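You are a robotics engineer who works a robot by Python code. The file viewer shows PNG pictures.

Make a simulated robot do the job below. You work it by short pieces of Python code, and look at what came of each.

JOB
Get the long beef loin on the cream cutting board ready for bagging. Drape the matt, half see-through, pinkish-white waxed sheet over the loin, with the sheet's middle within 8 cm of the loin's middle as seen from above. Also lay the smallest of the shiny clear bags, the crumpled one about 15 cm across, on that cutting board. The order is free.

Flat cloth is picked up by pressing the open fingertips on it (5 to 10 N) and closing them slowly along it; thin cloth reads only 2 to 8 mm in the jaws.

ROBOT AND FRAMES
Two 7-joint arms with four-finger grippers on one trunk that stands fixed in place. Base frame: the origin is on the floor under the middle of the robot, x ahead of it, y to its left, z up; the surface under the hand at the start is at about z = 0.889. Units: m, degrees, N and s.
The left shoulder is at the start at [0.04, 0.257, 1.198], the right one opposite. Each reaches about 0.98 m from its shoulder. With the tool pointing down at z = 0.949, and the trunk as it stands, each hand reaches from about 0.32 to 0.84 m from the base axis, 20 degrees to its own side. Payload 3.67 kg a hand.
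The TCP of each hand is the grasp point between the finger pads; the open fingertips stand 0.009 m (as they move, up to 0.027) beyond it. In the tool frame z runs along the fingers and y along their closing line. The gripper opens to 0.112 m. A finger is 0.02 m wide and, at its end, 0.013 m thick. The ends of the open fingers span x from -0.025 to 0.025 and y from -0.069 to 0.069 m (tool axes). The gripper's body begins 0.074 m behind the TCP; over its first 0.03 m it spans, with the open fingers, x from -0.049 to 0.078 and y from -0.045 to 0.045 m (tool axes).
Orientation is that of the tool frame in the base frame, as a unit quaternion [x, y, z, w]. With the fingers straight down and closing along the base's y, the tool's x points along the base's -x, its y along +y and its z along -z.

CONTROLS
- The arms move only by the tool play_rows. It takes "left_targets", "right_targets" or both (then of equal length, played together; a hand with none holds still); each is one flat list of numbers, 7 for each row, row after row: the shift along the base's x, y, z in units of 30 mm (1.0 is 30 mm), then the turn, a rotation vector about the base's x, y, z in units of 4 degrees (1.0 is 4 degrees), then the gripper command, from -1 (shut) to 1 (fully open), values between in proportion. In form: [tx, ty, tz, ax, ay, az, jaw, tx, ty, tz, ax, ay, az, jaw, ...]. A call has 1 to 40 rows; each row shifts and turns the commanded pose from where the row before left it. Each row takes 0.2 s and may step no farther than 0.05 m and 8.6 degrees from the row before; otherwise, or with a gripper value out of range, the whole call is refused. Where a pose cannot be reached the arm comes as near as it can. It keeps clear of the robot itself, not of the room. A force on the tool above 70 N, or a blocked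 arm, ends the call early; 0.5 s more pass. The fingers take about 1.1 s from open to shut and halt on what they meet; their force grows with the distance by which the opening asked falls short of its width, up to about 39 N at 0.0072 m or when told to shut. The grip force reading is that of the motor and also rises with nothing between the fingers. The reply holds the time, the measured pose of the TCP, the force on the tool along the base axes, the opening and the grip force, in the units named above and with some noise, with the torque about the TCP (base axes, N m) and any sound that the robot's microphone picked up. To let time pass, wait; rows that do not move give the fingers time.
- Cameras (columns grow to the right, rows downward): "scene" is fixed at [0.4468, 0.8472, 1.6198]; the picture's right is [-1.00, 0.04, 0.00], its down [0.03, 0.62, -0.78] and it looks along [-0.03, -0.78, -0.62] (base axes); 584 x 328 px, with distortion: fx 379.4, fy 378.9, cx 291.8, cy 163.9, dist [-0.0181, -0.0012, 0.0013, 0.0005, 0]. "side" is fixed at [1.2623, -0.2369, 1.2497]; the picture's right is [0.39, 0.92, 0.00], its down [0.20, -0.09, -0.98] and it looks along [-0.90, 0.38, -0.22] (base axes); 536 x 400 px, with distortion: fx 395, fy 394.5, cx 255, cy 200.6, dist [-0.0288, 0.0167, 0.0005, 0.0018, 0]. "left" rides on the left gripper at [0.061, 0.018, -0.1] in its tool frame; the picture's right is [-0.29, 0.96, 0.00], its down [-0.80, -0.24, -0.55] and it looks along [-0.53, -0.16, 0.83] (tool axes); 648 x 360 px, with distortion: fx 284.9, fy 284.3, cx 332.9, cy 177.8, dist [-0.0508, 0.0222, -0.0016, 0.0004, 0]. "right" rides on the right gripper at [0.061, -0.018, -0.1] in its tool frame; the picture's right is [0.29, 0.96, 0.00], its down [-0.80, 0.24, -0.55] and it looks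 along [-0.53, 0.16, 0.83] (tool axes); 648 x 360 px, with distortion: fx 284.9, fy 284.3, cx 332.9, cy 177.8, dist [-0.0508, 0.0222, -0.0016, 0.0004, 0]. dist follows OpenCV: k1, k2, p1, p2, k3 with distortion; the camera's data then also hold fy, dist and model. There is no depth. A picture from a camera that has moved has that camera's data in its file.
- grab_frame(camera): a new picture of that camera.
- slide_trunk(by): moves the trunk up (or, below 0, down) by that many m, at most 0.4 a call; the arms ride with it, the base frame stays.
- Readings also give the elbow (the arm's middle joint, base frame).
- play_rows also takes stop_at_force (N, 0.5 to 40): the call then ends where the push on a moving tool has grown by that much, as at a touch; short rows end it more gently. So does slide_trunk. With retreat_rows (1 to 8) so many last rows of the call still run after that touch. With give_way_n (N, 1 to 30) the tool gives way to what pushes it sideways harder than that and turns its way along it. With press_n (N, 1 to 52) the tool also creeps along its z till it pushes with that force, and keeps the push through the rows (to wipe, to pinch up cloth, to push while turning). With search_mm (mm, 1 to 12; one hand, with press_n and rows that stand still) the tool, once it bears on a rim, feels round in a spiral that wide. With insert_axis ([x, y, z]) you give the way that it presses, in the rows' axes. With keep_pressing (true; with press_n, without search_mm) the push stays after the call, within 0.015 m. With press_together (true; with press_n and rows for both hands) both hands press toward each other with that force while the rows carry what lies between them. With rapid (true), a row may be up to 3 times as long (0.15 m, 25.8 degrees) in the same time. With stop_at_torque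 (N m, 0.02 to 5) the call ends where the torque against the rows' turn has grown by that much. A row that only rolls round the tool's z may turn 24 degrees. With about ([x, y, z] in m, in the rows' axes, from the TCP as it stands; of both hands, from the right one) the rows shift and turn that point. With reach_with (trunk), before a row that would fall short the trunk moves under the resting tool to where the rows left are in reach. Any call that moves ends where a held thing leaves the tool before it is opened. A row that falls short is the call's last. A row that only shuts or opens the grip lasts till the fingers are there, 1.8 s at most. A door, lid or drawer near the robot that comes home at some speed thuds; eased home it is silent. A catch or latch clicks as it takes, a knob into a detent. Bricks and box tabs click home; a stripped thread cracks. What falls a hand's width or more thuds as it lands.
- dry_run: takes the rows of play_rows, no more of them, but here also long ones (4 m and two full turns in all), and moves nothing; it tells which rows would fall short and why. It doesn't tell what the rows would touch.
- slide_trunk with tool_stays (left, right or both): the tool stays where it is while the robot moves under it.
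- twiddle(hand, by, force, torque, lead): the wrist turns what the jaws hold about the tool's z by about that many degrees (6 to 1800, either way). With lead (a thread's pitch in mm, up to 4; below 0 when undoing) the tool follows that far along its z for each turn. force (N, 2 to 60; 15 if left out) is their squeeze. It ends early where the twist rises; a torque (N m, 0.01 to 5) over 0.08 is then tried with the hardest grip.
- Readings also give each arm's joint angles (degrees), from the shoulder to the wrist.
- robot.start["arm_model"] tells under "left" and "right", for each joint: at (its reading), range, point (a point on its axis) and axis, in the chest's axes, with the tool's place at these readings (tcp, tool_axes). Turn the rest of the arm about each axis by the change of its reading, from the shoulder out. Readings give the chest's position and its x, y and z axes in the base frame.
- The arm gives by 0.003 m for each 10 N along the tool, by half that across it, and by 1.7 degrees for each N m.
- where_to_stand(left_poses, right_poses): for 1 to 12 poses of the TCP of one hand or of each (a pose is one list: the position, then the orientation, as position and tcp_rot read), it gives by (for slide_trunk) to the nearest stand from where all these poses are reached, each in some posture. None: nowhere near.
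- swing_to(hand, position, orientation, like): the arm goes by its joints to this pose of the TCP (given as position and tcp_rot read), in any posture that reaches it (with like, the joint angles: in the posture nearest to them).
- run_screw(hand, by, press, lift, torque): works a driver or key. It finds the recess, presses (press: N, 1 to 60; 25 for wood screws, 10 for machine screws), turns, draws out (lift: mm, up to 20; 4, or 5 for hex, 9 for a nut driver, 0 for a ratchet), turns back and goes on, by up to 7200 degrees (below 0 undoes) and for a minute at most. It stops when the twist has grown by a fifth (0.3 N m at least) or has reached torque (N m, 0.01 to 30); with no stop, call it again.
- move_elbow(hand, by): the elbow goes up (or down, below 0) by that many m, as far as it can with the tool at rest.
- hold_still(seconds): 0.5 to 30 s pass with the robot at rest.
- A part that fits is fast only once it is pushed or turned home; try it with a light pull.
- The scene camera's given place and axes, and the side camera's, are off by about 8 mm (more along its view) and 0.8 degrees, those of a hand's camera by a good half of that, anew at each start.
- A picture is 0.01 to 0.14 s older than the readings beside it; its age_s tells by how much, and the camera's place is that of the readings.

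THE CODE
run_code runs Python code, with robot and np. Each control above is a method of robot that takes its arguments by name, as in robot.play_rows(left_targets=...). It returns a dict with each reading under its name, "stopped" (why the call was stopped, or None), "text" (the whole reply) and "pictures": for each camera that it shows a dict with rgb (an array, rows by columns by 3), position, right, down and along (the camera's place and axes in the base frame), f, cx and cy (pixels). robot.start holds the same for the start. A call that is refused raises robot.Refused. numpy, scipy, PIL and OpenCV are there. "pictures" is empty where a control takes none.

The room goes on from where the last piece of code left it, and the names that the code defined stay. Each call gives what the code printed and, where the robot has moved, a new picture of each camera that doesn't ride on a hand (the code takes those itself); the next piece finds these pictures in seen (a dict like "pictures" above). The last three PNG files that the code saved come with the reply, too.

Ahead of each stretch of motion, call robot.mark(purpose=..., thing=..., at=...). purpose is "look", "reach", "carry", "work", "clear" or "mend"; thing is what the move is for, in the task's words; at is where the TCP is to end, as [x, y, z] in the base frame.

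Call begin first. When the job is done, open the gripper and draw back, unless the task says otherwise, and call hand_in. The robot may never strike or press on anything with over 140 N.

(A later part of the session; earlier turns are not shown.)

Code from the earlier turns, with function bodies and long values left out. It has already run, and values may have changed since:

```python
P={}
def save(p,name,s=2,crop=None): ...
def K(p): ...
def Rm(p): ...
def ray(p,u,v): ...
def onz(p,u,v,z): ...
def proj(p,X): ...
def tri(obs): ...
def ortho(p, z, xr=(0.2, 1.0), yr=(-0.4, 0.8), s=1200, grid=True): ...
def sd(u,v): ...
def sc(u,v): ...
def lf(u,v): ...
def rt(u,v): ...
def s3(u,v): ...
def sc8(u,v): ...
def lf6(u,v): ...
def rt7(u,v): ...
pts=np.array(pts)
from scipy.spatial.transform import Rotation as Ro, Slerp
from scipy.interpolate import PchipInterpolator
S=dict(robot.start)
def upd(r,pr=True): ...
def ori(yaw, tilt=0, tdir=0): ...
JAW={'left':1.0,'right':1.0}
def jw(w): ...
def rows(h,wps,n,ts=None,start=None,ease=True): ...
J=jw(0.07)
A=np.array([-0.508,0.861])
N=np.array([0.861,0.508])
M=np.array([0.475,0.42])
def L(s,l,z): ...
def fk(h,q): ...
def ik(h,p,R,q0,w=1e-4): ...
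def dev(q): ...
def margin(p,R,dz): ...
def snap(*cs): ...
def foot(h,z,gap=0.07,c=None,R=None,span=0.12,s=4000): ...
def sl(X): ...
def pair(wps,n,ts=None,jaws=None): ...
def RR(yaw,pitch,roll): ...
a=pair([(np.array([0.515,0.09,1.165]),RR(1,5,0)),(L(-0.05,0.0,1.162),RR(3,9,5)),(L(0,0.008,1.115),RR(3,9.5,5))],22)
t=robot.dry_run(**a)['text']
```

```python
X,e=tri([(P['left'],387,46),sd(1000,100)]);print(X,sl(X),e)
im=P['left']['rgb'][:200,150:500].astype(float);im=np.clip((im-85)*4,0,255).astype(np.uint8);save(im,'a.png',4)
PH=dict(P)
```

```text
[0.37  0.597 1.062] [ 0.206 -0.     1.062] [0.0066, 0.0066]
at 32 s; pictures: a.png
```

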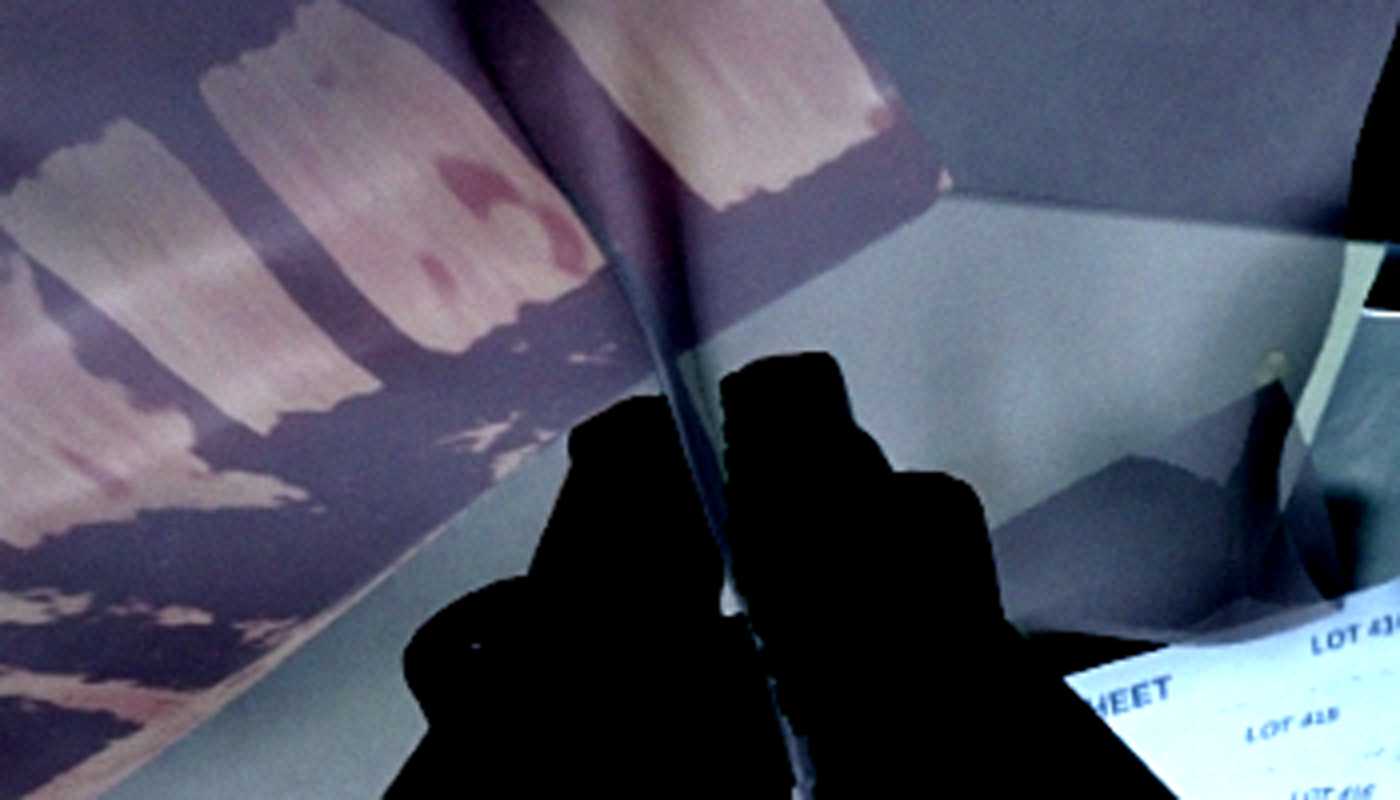

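```python
robot.mark(purpose='carry',thing='waxed sheet',at=[0.413,0.564,1.087])
dl=np.r_[A*0.006+N*0.001,-0.057]/0.03/5;dr=np.r_[A*0.006+N*0.001,-0.052]/0.03/5
upd(robot.play_rows(left_targets=[*map(float,dl),0,0,0,-1]*5,right_targets=[*map(float,dr),0,0,0,-1]*5,stop_at_force=3))
snap('left','right','side','scene');save(P['side'],'a.png',6,(250,90,470,300));save(np.vstack([P['left']['rgb'],P['right']['rgb']]),'b.png',1.5);save(P['scene'],'c.png',5,(160,140,420,328))
```

```text
t: 34.8
left_position: [0.4109, 0.5646, 1.0907]
left_tcp_rot: [-0.203, 0.975, 0.093, 0.013]
left_ft_force: [-0.2, -0.8, -0.3]
left_torque: [-0.08, -0.05, -0.06]
left_finger_gap: 0.0047
left_grasp_force: 38.6
left_joint angles: [-34.1, 77.2, 44.8, 116.1, 74.0, -107.0, 38.0]
left_elbow: [0.0271, 0.6046, 1.2225]
right_position: [0.5438, 0.294, 1.0428]
right_tcp_rot: [-0.222, 0.971, 0.092, 0.014]
right_ft_force: [0.6, 1.2, 1.4]
right_torque: [-0.01, 0.02, -0.04]
right_finger_gap: 0.0042
right_grasp_force: 38.7
right_joint angles: [92.5, -19.8, -97.0, 48.1, -78.2, 76.0, -139.1]
right_elbow: [0.361, -0.1098, 1.2919]
left joints allow a turn about the tool's z of: [210.0, -130.0]
right joints allow a turn about the tool's z of: [310.0, -30.0]
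trunk travel left (down, up): [-0.401, 0.113]
chest position: [0.0048, 0.0037, 1.2781]
chest axes: [[1.0, 0.0, -0.0039], [0.0, 1.0, -0.0033], [0.0039, 0.0033, 1.0]]
stopped in row 5 (right hand): the force on the tool changed by as much as was asked; the commanded pose now lies on the row's line, as far along as the tool got
at 35 s; pictures: scene, side, a.png, b.png, c.png
```

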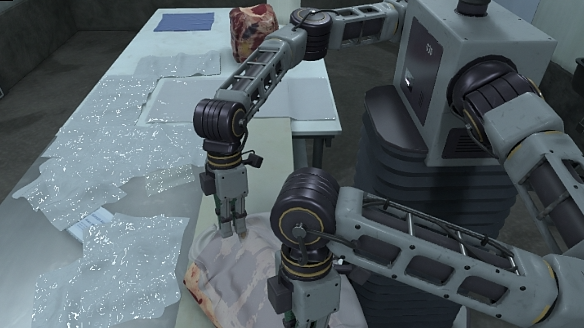

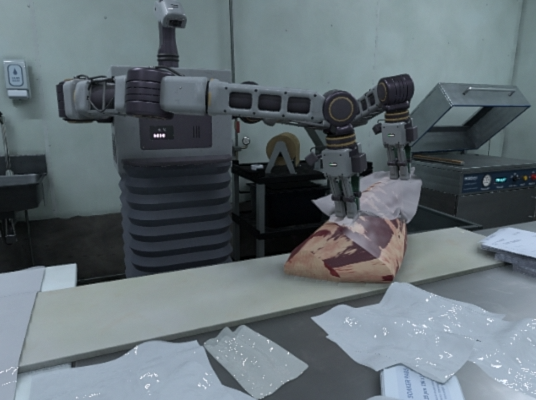

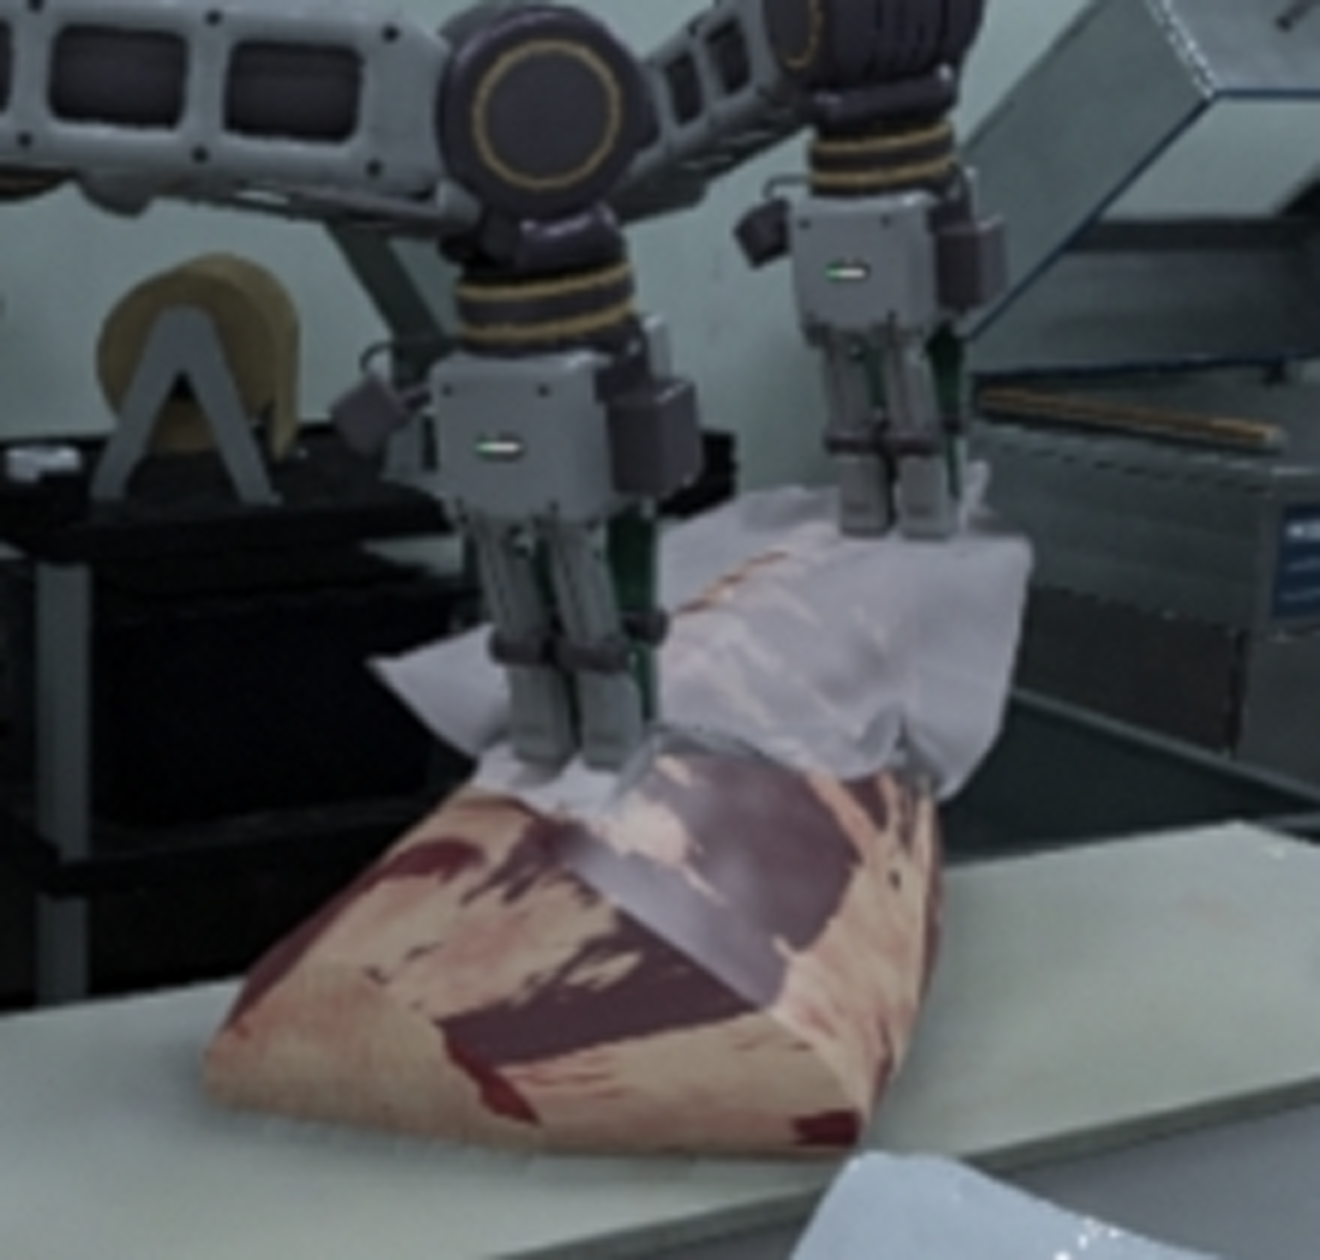

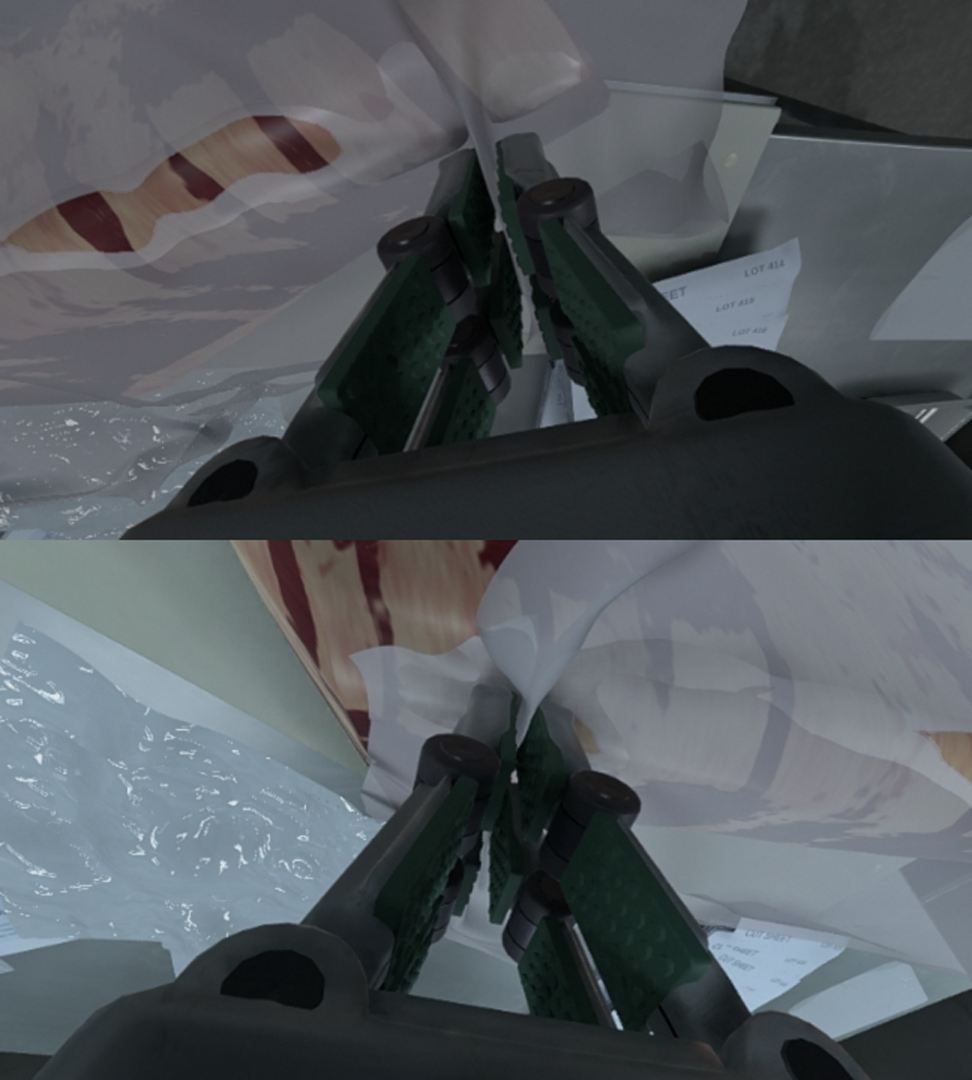

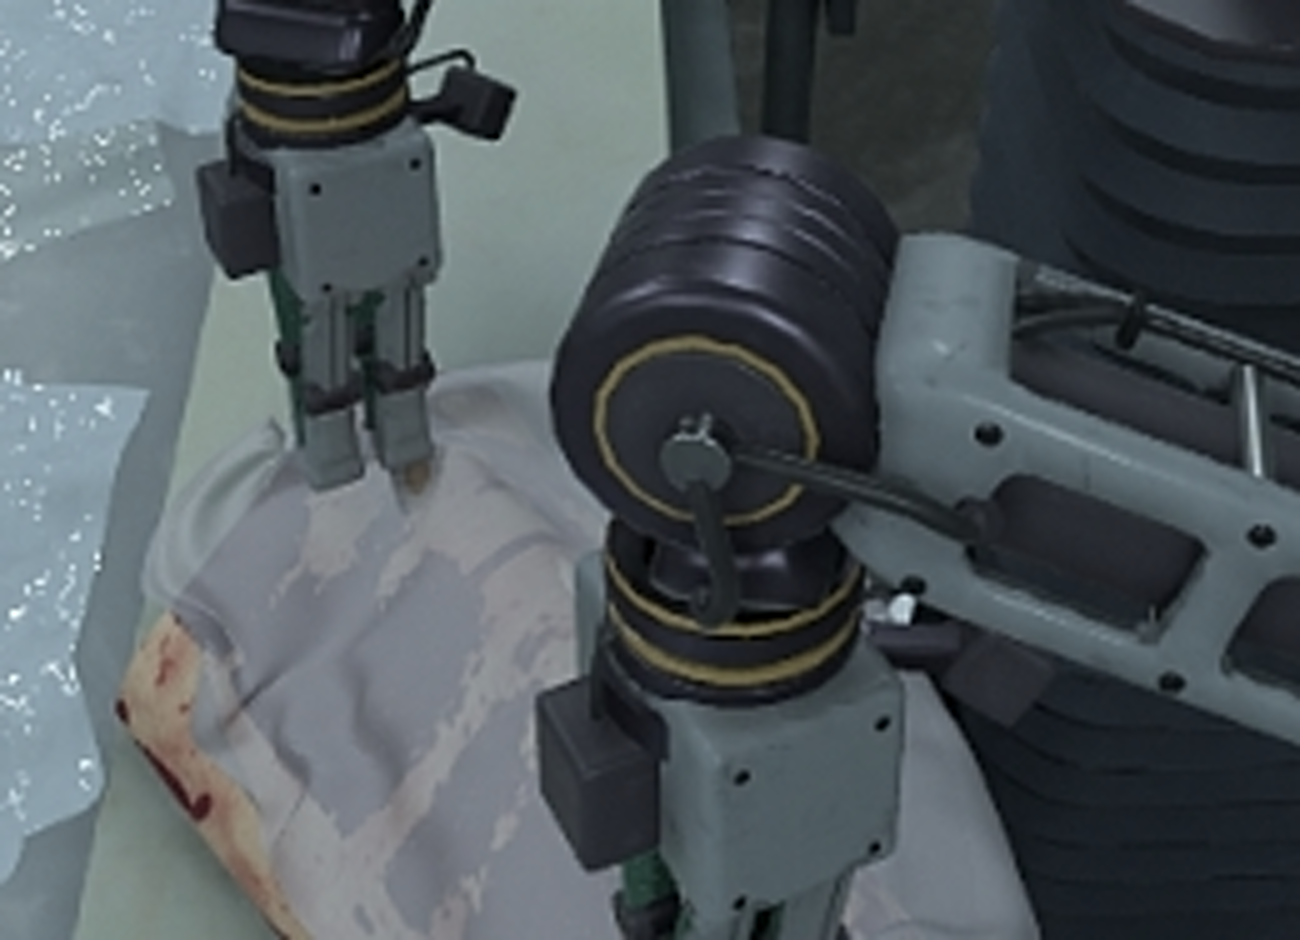

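```python
robot.mark(purpose='clear',thing='waxed sheet',at=[0.40,0.575,1.17])
ax=np.r_[A*np.cos(.166),np.sin(.166)]
l=[];r=[]
for j in np.linspace(-1,J,10)[1:]:
    l+=[*map(float,(ax*0.015+[0,0,0.002])/9/0.03),0,0,0,float(j)];r+=[*map(float,(-ax*0.02+[0,0,0.004])/9/0.03),0,0,0,float(j)]
for d in (0.008,0.016,0.024,0.02,0.012):
    l+=[0,0,d/0.03,0,0,0,J];r+=[0.15*d/0.03,-0.3*d/0.03,d/0.03,0,0,0,J]
upd(robot.play_rows(left_targets=l,right_targets=r));JAW.update(left=J,right=J)
snap('left','right','side','scene');save(P['side'],'a.png',6,(250,90,470,300));save(np.vstack([P['left']['rgb'],P['right']['rgb']]),'b.png',1.5);save(P['scene'],'c.png',5,(160,140,420,328))
```

```text
t: 38.2
left_position: [0.4056, 0.5752, 1.176]
left_tcp_rot: [-0.203, 0.975, 0.091, 0.013]
left_ft_force: [-0.5, 1.1, -0.2]
left_torque: [0.0, 0.01, -0.01]
left_finger_gap: 0.0699
left_grasp_force: 0.2
left_joint angles: [-27.8, 80.2, 50.0, 113.1, 79.0, -116.4, 35.7]
left_elbow: [0.0396, 0.6074, 1.2398]
right_position: [0.5655, 0.2511, 1.124]
right_tcp_rot: [-0.222, 0.971, 0.09, 0.015]
right_ft_force: [-0.4, 0.3, -0.4]
right_torque: [0.04, 0.02, -0.03]
right_finger_gap: 0.0696
right_grasp_force: 0.1
right_joint angles: [98.7, -12.9, -92.5, 53.3, -75.8, 81.8, -139.9]
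right_elbow: [0.3722, -0.1473, 1.329]
left joints allow a turn about the tool's z of: [200.0, -130.0]
right joints allow a turn about the tool's z of: [320.0, -30.0]
trunk travel left (down, up): [-0.401, 0.113]
chest position: [0.0052, 0.0034, 1.2781]
chest axes: [[1.0, 0.0, -0.0042], [0.0, 1.0, -0.0032], [0.0042, 0.0032, 1.0]]
at 38 s; pictures: scene, side, a.png, b.png, c.png
```

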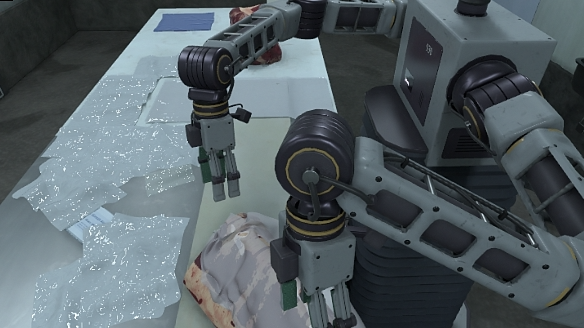

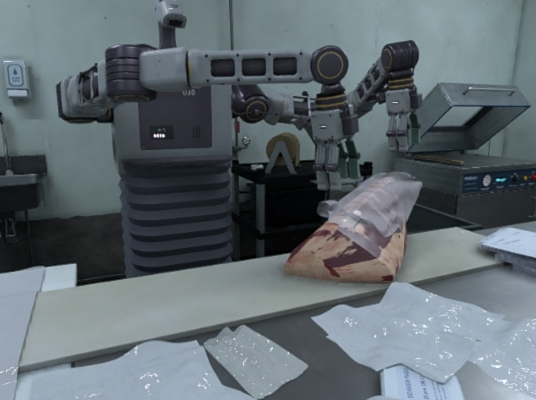

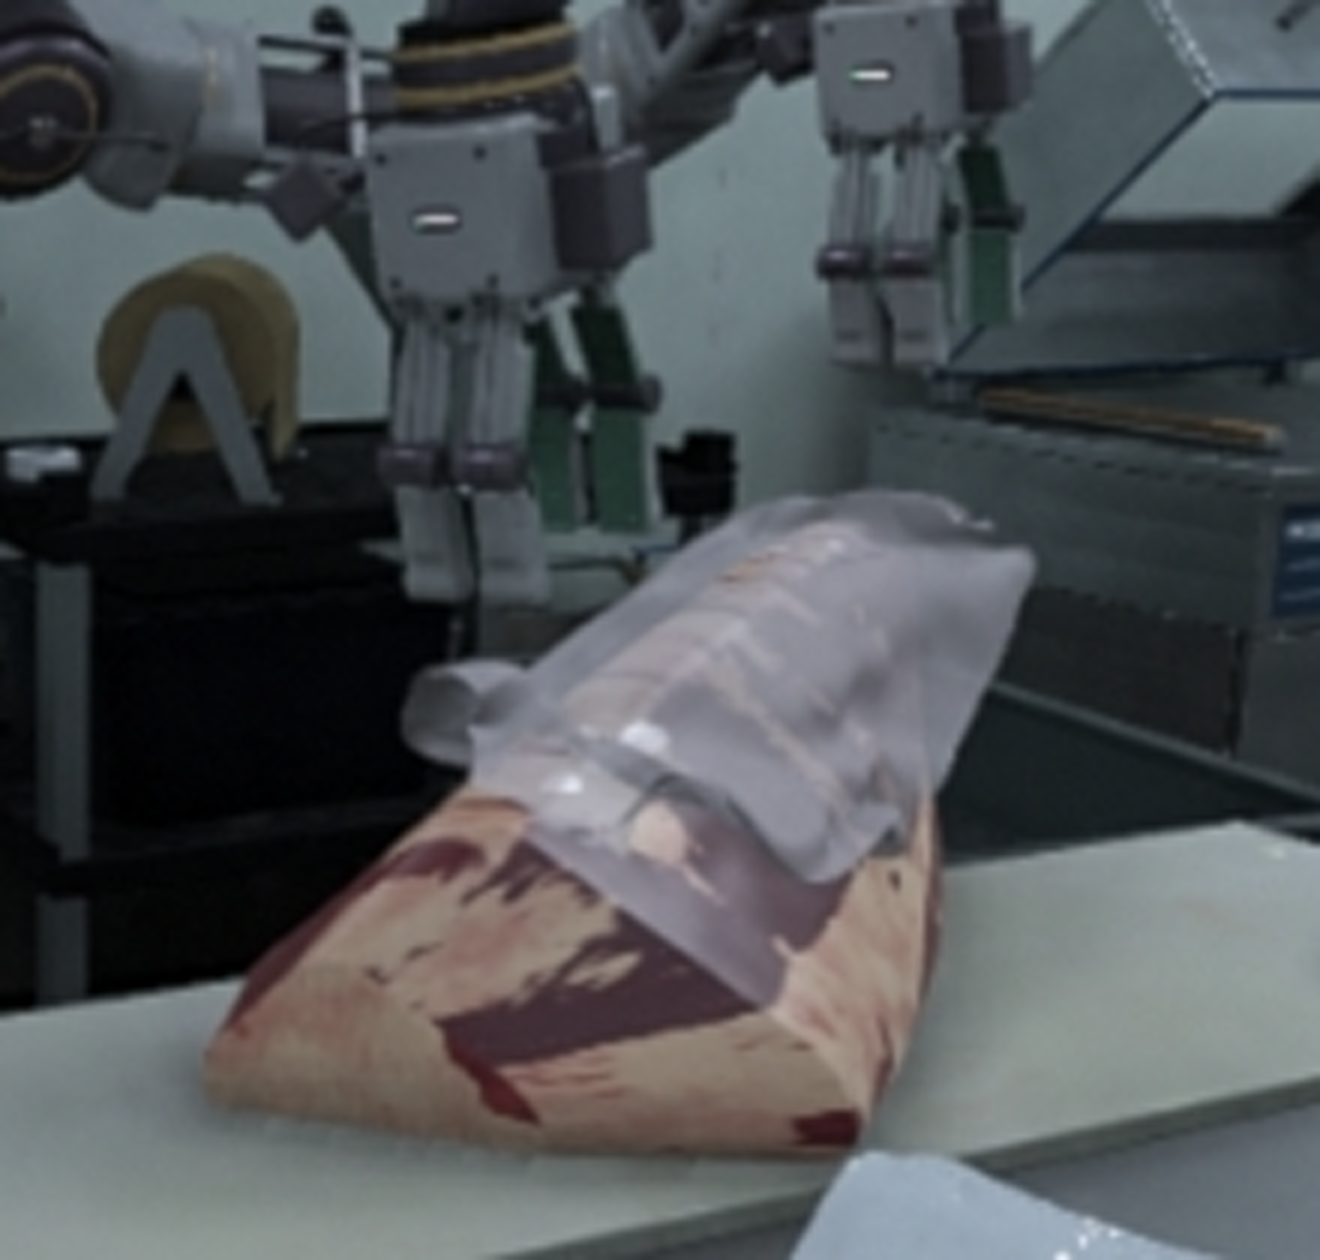

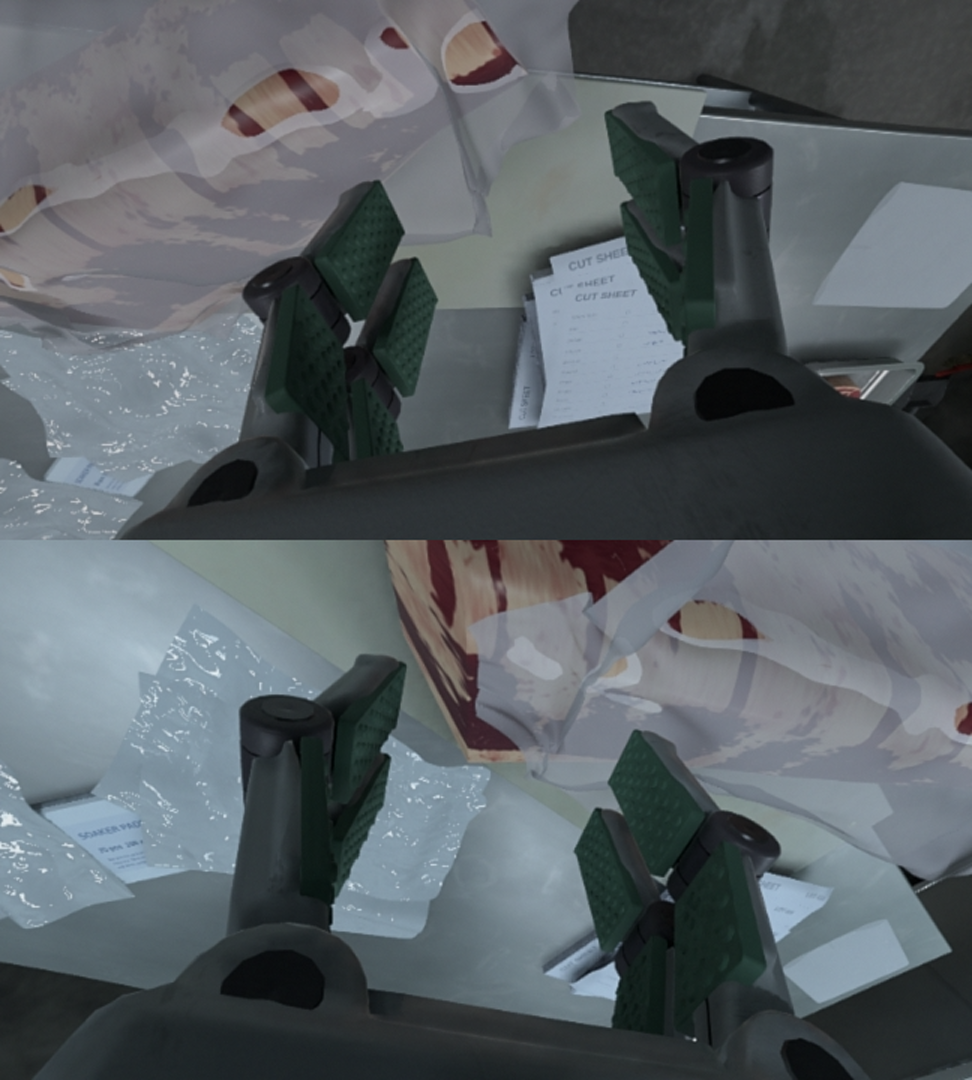

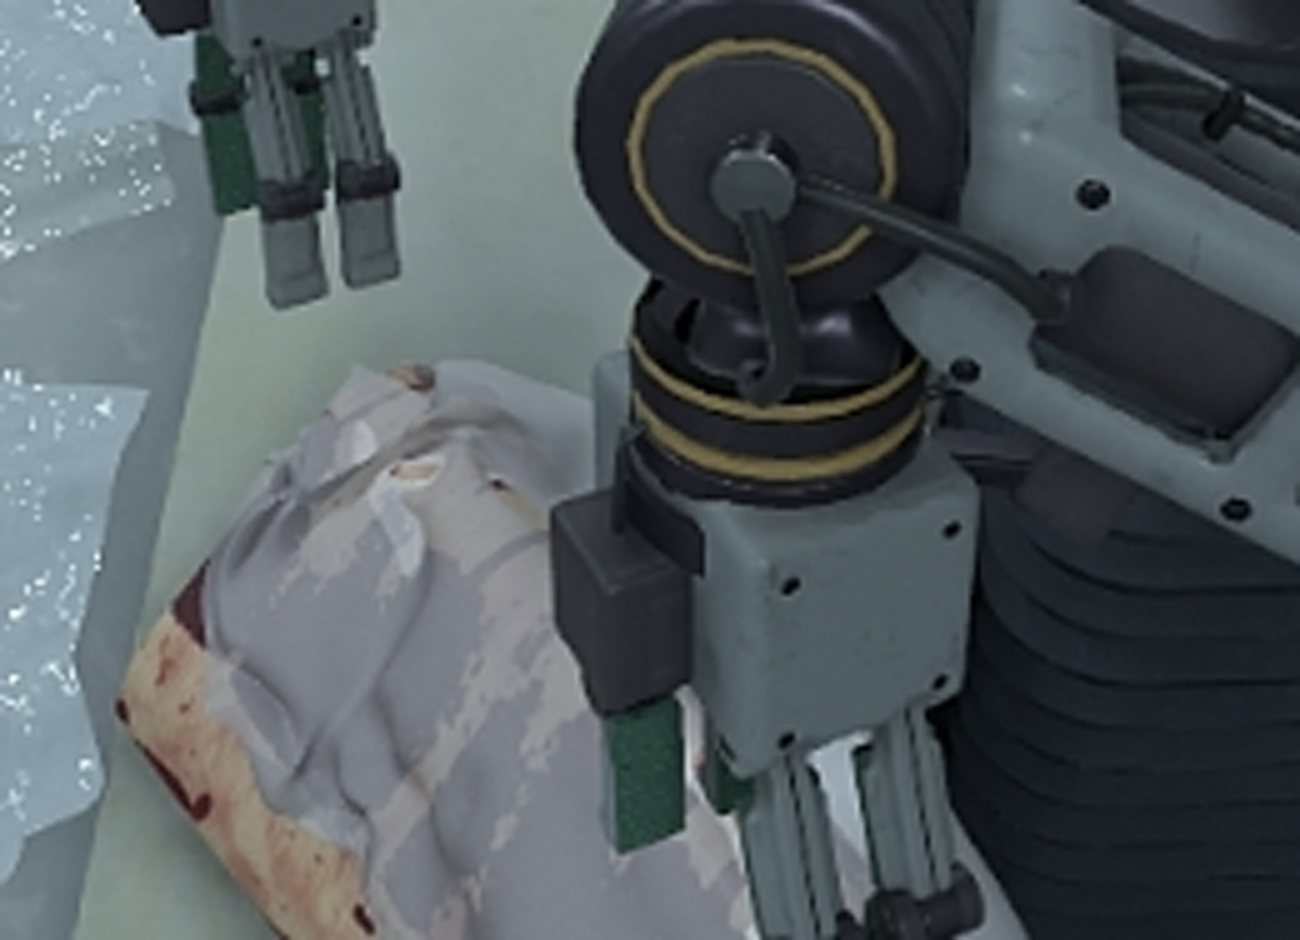

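```python
PD=dict(P)
JB=jw(0.062);GB=np.array([0.742,-0.039])
wr=[(np.array([0.64,0.12,1.125]),ori(22,5,90),JB),(np.r_[GB,1.07],ori(19),JB)]
for p,R in [((0.40,0.50,1.38),ori(15)),((0.36,0.47,1.38),ori(15)),((0.38,0.50,1.36),ori(20,12,40)),((0.36,0.50,1.36),ori(20,25,40))]:
    wl=[(np.array(p),R,1.0)]
    a=dict(left_targets=rows('left',wl,13),right_targets=rows('right',wr,13))
    print(p,robot.dry_run(**a)['text'])
```

```text
(0.4, 0.5, 1.38) left hand would fall short: row 4, 5, 6, 7, 8, 9, 10, 11, 12, 13 (row 4: joint 1, 6 at its end (1 is at the shoulder); short by 0.007 m and 0.0 degrees; another posture of the arm reaches the last pose; with reach_with the robot looks for a place from which the rows are in reach)
(0.36, 0.47, 1.38) left hand would fall short: row 4, 5, 6, 7, 8, 9, 10, 11, 12, 13 (row 4: joint 1, 6 at its end (1 is at the shoulder); short by 0.011 m and 1.0 degrees; another posture of the arm reaches the last pose; with reach_with the robot looks for a place from which the rows are in reach)
(0.38, 0.5, 1.36) left hand would fall short: row 5, 6, 7, 8, 9, 10, 11, 12 (row 5: joint 1, 6 at its end (1 is at the shoulder); short by 0.007 m and 0.0 degrees; another posture of the arm reaches the last pose; with reach_with the robot looks for a place from which the rows are in reach)
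(0.36, 0.5, 1.36) left hand would fall short: row 7, 8, 9, 10, 12 (row 7: joint 1, 6 at its end (1 is at the shoulder); short by 0.013 m and 1.0 degrees; another posture of the arm reaches the last pose; with reach_with the robot looks for a place from which the rows are in reach)
at 40 s; pictures: scene, side
```

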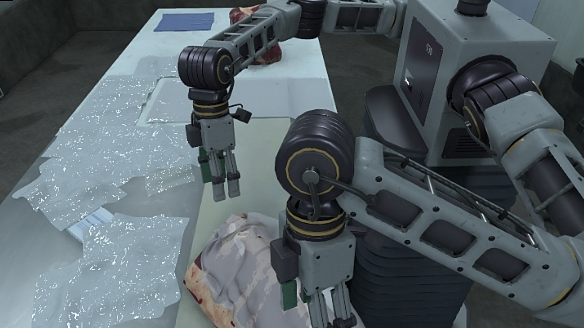

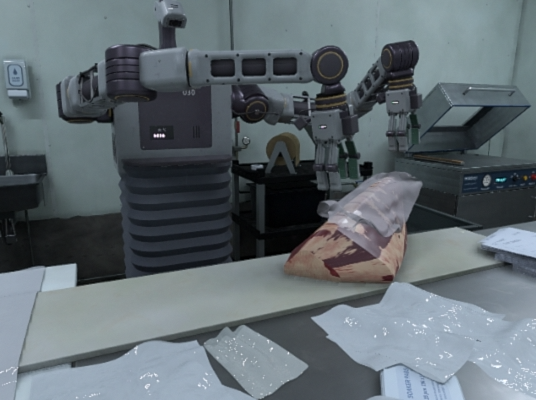

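```python
for p,R in [((0.47,0.55,1.35),ori(20,28,0)),((0.48,0.55,1.37),ori(20,35,0)),((0.46,0.55,1.33),ori(20,25,0))]:
    wl=[(np.array(p),R,1.0)]
    a=dict(left_targets=rows('left',wl,13),right_targets=rows('right',wr,13))
    print(p,robot.dry_run(**a)['text'])
print(robot.where_to_stand(right_poses=[[*map(float,GB),0.90,*ori(19).as_quat().tolist()],[*map(float,GB),1.0,*ori(19).as_quat().tolist()]])['text'])
```

```text
(0.47, 0.55, 1.35) every row is in reach
(0.48, 0.55, 1.37) every row is in reach
(0.46, 0.55, 1.33) every row is in reach
by: None
at 40 s; pictures: scene, side
```

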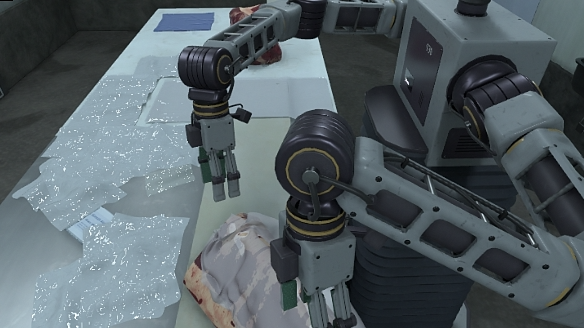

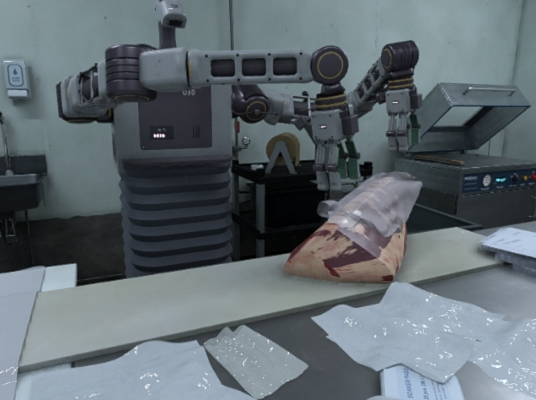

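```python
for g in [GB,(0.752,-0.036),(0.765,-0.03)]:
    w=[(np.array([0.64,0.12,1.125]),ori(22,5,90),JB),(np.r_[g,1.07],ori(19),JB),(np.r_[g,1.025],ori(19),JB)]
    print(g,robot.dry_run(right_targets=rows('right',w,20))['text'], ik('right',np.r_[g,1.03],ori(19),np.array(S['right_joint angles'])))
for x in (0.742,0.73,0.72,0.70):
    print(x,robot.where_to_stand(right_poses=[[x,-0.04,0.905,*ori(19).as_quat().tolist()]])['text'])
```

```text
[ 0.742 -0.039] every row is in reach (array([  91.31 ,    1.758, -100.45 ,   35.891,  -80.654,   84.904, -165.409]), np.float64(7.450668117065161e-06))
(0.752, -0.036) every row is in reach (array([  90.411,   -2.629, -100.004,   27.471,  -80.777,   85.683, -169.289]), np.float64(1.6322447599831565e-05))
(0.765, -0.03) right hand would fall short: row 15 (row 15: joint 7 at its end (1 is at the shoulder); short by 0.009 m and 0.0 degrees; no clear posture reaches the last pose from here; it does with the tool turned by [27.0, -13.0, 0.0] degrees about the base axes; with reach_with the robot looks for a place from which the rows are in reach) (array([  88.102,   -6.574,  -91.52 ,   20.031,  -89.616,   86.564, -172.   ]), np.float64(0.005764315141569284))
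0.742 by: None
0.73 by: None
0.72 by: -0.1
0.7 by: -0.1
at 40 s; pictures: scene, side
```

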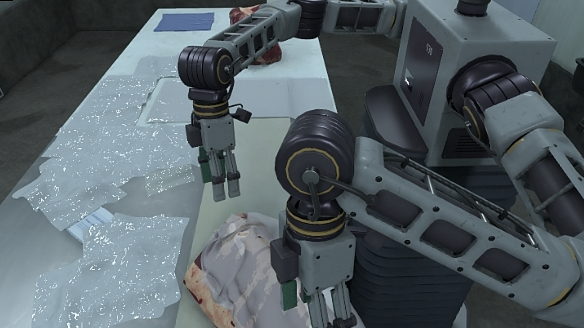

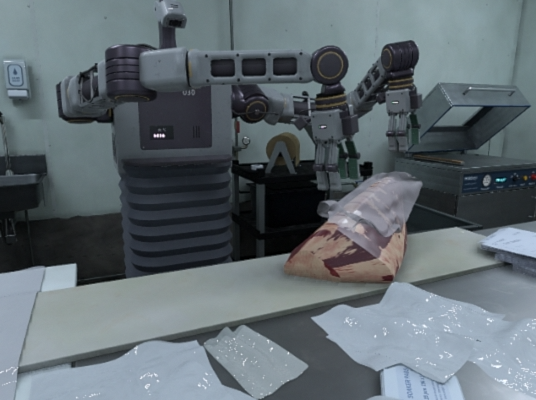

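```python
robot.mark(purpose='reach',thing='smallest clear bag',at=[*map(float,GB),0.905])
wl=[(np.array((0.48,0.55,1.37)),ori(20,35,0),1.0)]
wr=[(np.array([0.64,0.12,1.125]),ori(22,5,90),JB),(np.r_[GB,1.068],ori(17),JB)]
upd(robot.play_rows(left_targets=rows('left',wl,13),right_targets=rows('right',wr,13)),False);JAW.update(left=1.0,right=JB)
print(S['stopped'],S['left_position'],S['right_position'])
snap('right');PB1=P['right']
if S['left_position'][2]>1.34 and not S['stopped']:
    upd(robot.slide_trunk(by=-0.13))
snap('right','left');save(P['right'],'a.png',2);save(foot('right',0.88,0.062),'b.png',1);save(PB1,'c.png',2)
```

```text
None [0.479, 0.5513, 1.3707] [0.7422, -0.0382, 1.0666]
t: 45.4
left_position: [0.4792, 0.5516, 1.2425]
left_tcp_rot: [-0.165, 0.939, -0.051, 0.299]
left_ft_force: [0.1, 0.5, -0.8]
left_torque: [0.01, -0.03, 0.02]
left_finger_gap: 0.1119
left_grasp_force: 0.0
left_joint angles: [-19.8, 86.7, 63.0, 106.3, 90.1, -97.9, 33.4]
left_elbow: [0.0568, 0.608, 1.1552]
right_position: [0.7416, -0.0387, 0.9373]
right_tcp_rot: [-0.151, 0.989, 0.002, 0.002]
right_ft_force: [-0.7, -1.1, -0.1]
right_torque: [0.02, -0.02, -0.02]
right_finger_gap: 0.0626
right_grasp_force: 0.1
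right_joint angles: [94.9, 3.5, -100.3, 39.5, -79.2, 86.9, -162.0]
right_elbow: [0.3893, -0.2473, 1.174]
trunk travel left (down, up): [-0.271, 0.243]
chest position: [0.0045, 0.0017, 1.1509]
chest axes: [[1.0, 0.0, -0.0043], [0.0, 1.0, -0.0022], [0.0043, 0.0022, 1.0]]
at 45 s; pictures: scene, side, a.png, b.png, c.png
```

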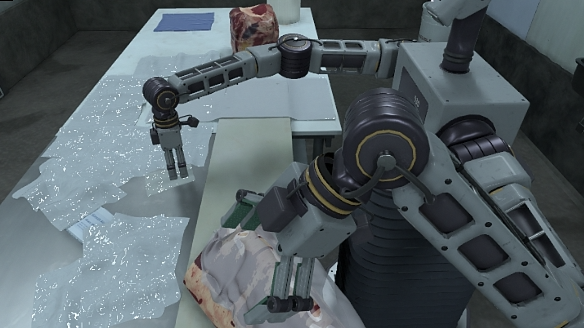

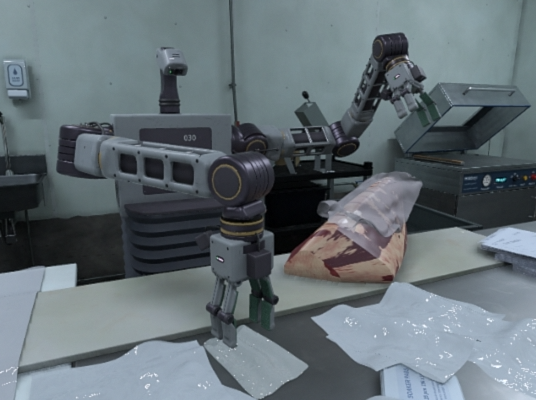

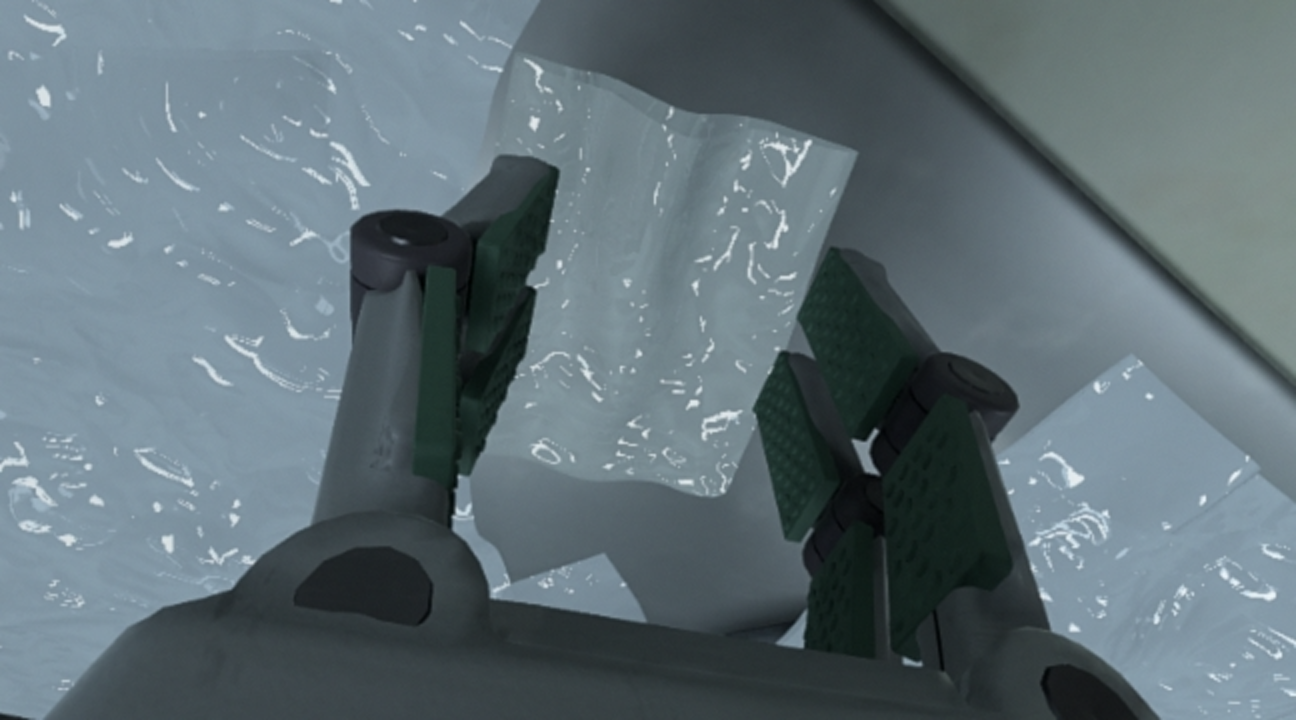

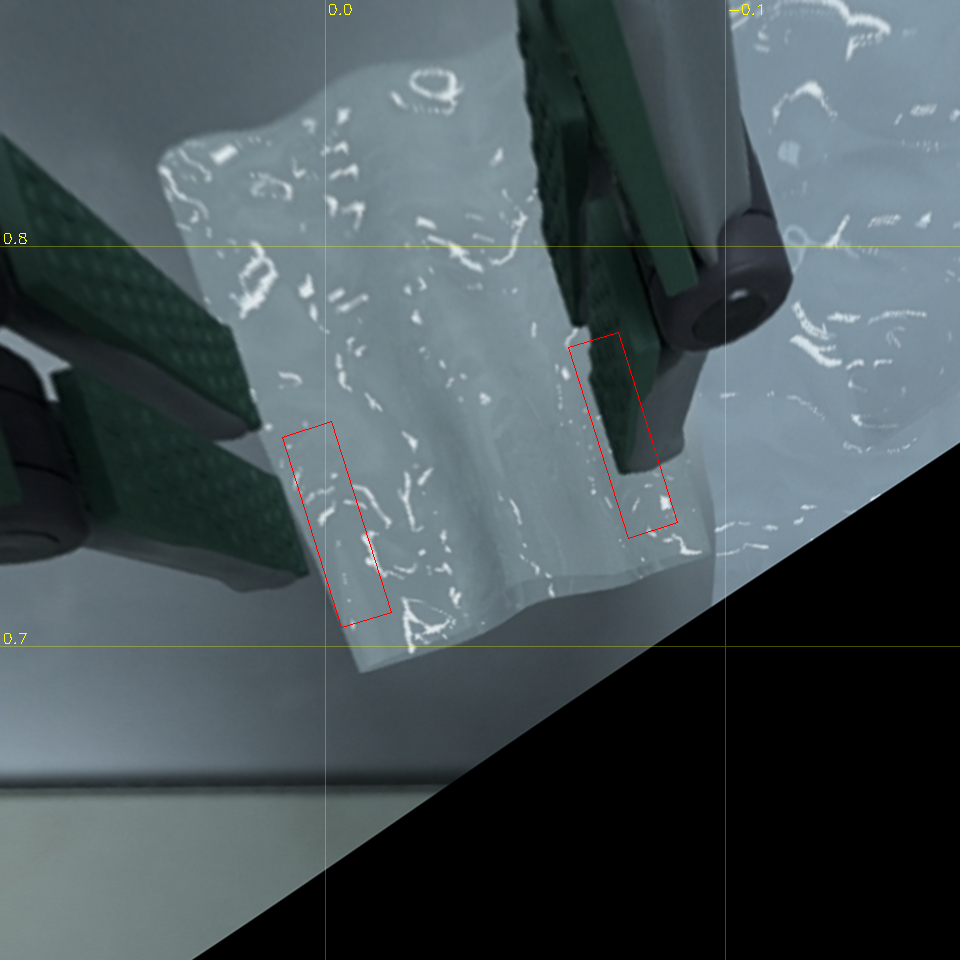

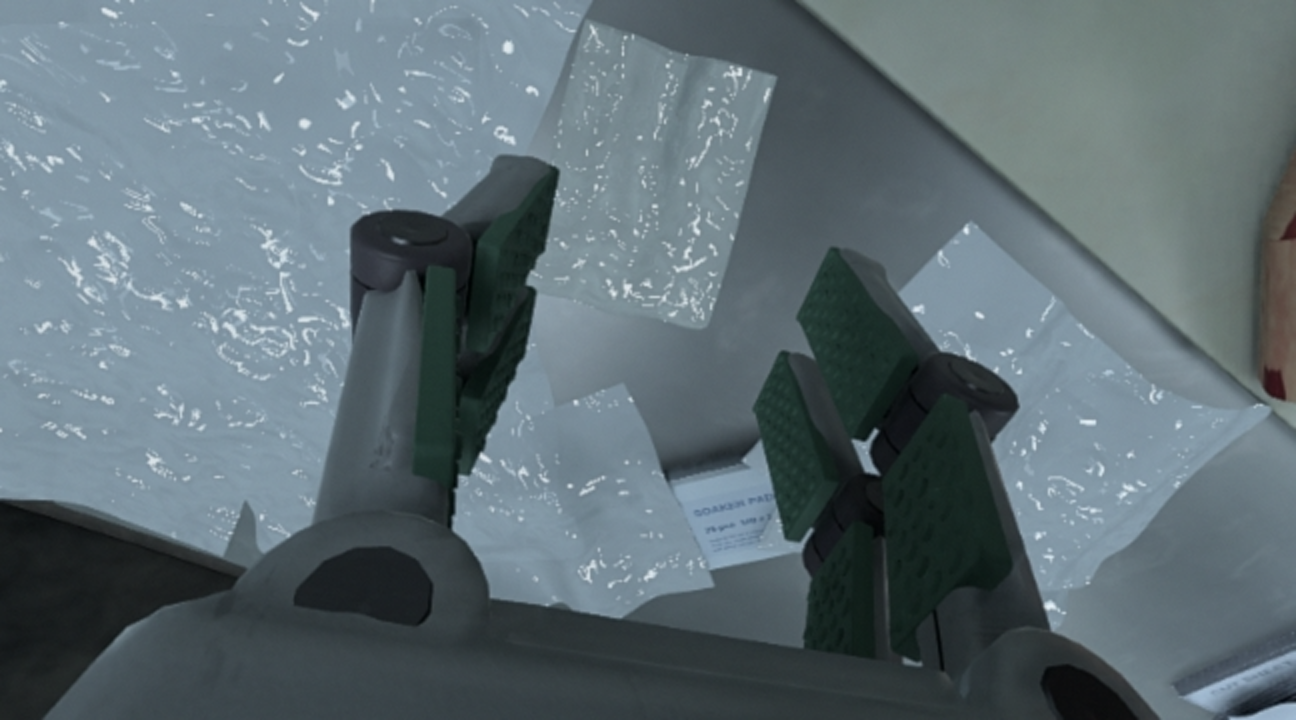

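```python
GB=np.array([0.747,-0.039])
robot.mark(purpose='reach',thing='smallest clear bag',at=[*map(float,GB),0.905])
upd(robot.play_rows(right_targets=rows('right',[(np.r_[GB,0.909],ori(17),JB)],3)),False)
print(S['right_position'],S['right_ft_force'])
rw=[0,0,0,0,0,0,JB]*3
for j in np.linspace(JB,-1,13)[1:]: rw+=[0,0,0,0,0,0,float(j)]
rw+=[0,0,0,0,0,0,-1]*2
upd(robot.play_rows(right_targets=rw,press_n=7));JAW['right']=-1
snap('right','side');save(P['right'],'a.png',2);save(P['side'],'b.png',6,(140,260,340,400))
```

```text
[0.7476, -0.037, 0.9094] [-0.3, -0.6, -0.6]
t: 61.7
left_position: [0.478, 0.5522, 1.2416]
left_tcp_rot: [-0.165, 0.939, -0.051, 0.299]
left_ft_force: [-0.5, -0.2, 0.5]
left_mean force: [0.03, -0.07, -0.05]
left_torque: [-0.02, 0.02, 0.02]
left_finger_gap: 0.1119
left_grasp_force: 0.0
left_joint angles: [-19.9, 86.7, 62.9, 106.3, 90.1, -97.8, 33.4]
left_elbow: [0.0568, 0.608, 1.1552]
right_position: [0.7483, -0.037, 0.902]
right_tcp_rot: [-0.147, 0.989, -0.001, 0.0]
right_ft_force: [-0.7, 0.5, 7.2]
right_mean force: [-0.31, 0.34, 6.81]
right_torque: [0.03, 0.06, -0.01]
right_finger_gap: 0.0018
right_grasp_force: 39.4
right_joint angles: [91.6, 0.7, -101.0, 34.3, -80.2, 85.0, -163.8]
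right_elbow: [0.3947, -0.2256, 1.1551]
right joints allow a turn about the tool's z of: [340.0, 0.0]
trunk travel left (down, up): [-0.271, 0.243]
chest position: [0.0046, 0.0025, 1.1499]
chest axes: [[1.0, 0.0001, -0.0036], [-0.0001, 1.0, -0.0025], [0.0036, 0.0025, 1.0]]
at 62 s; pictures: scene, side, a.png, b.png
```

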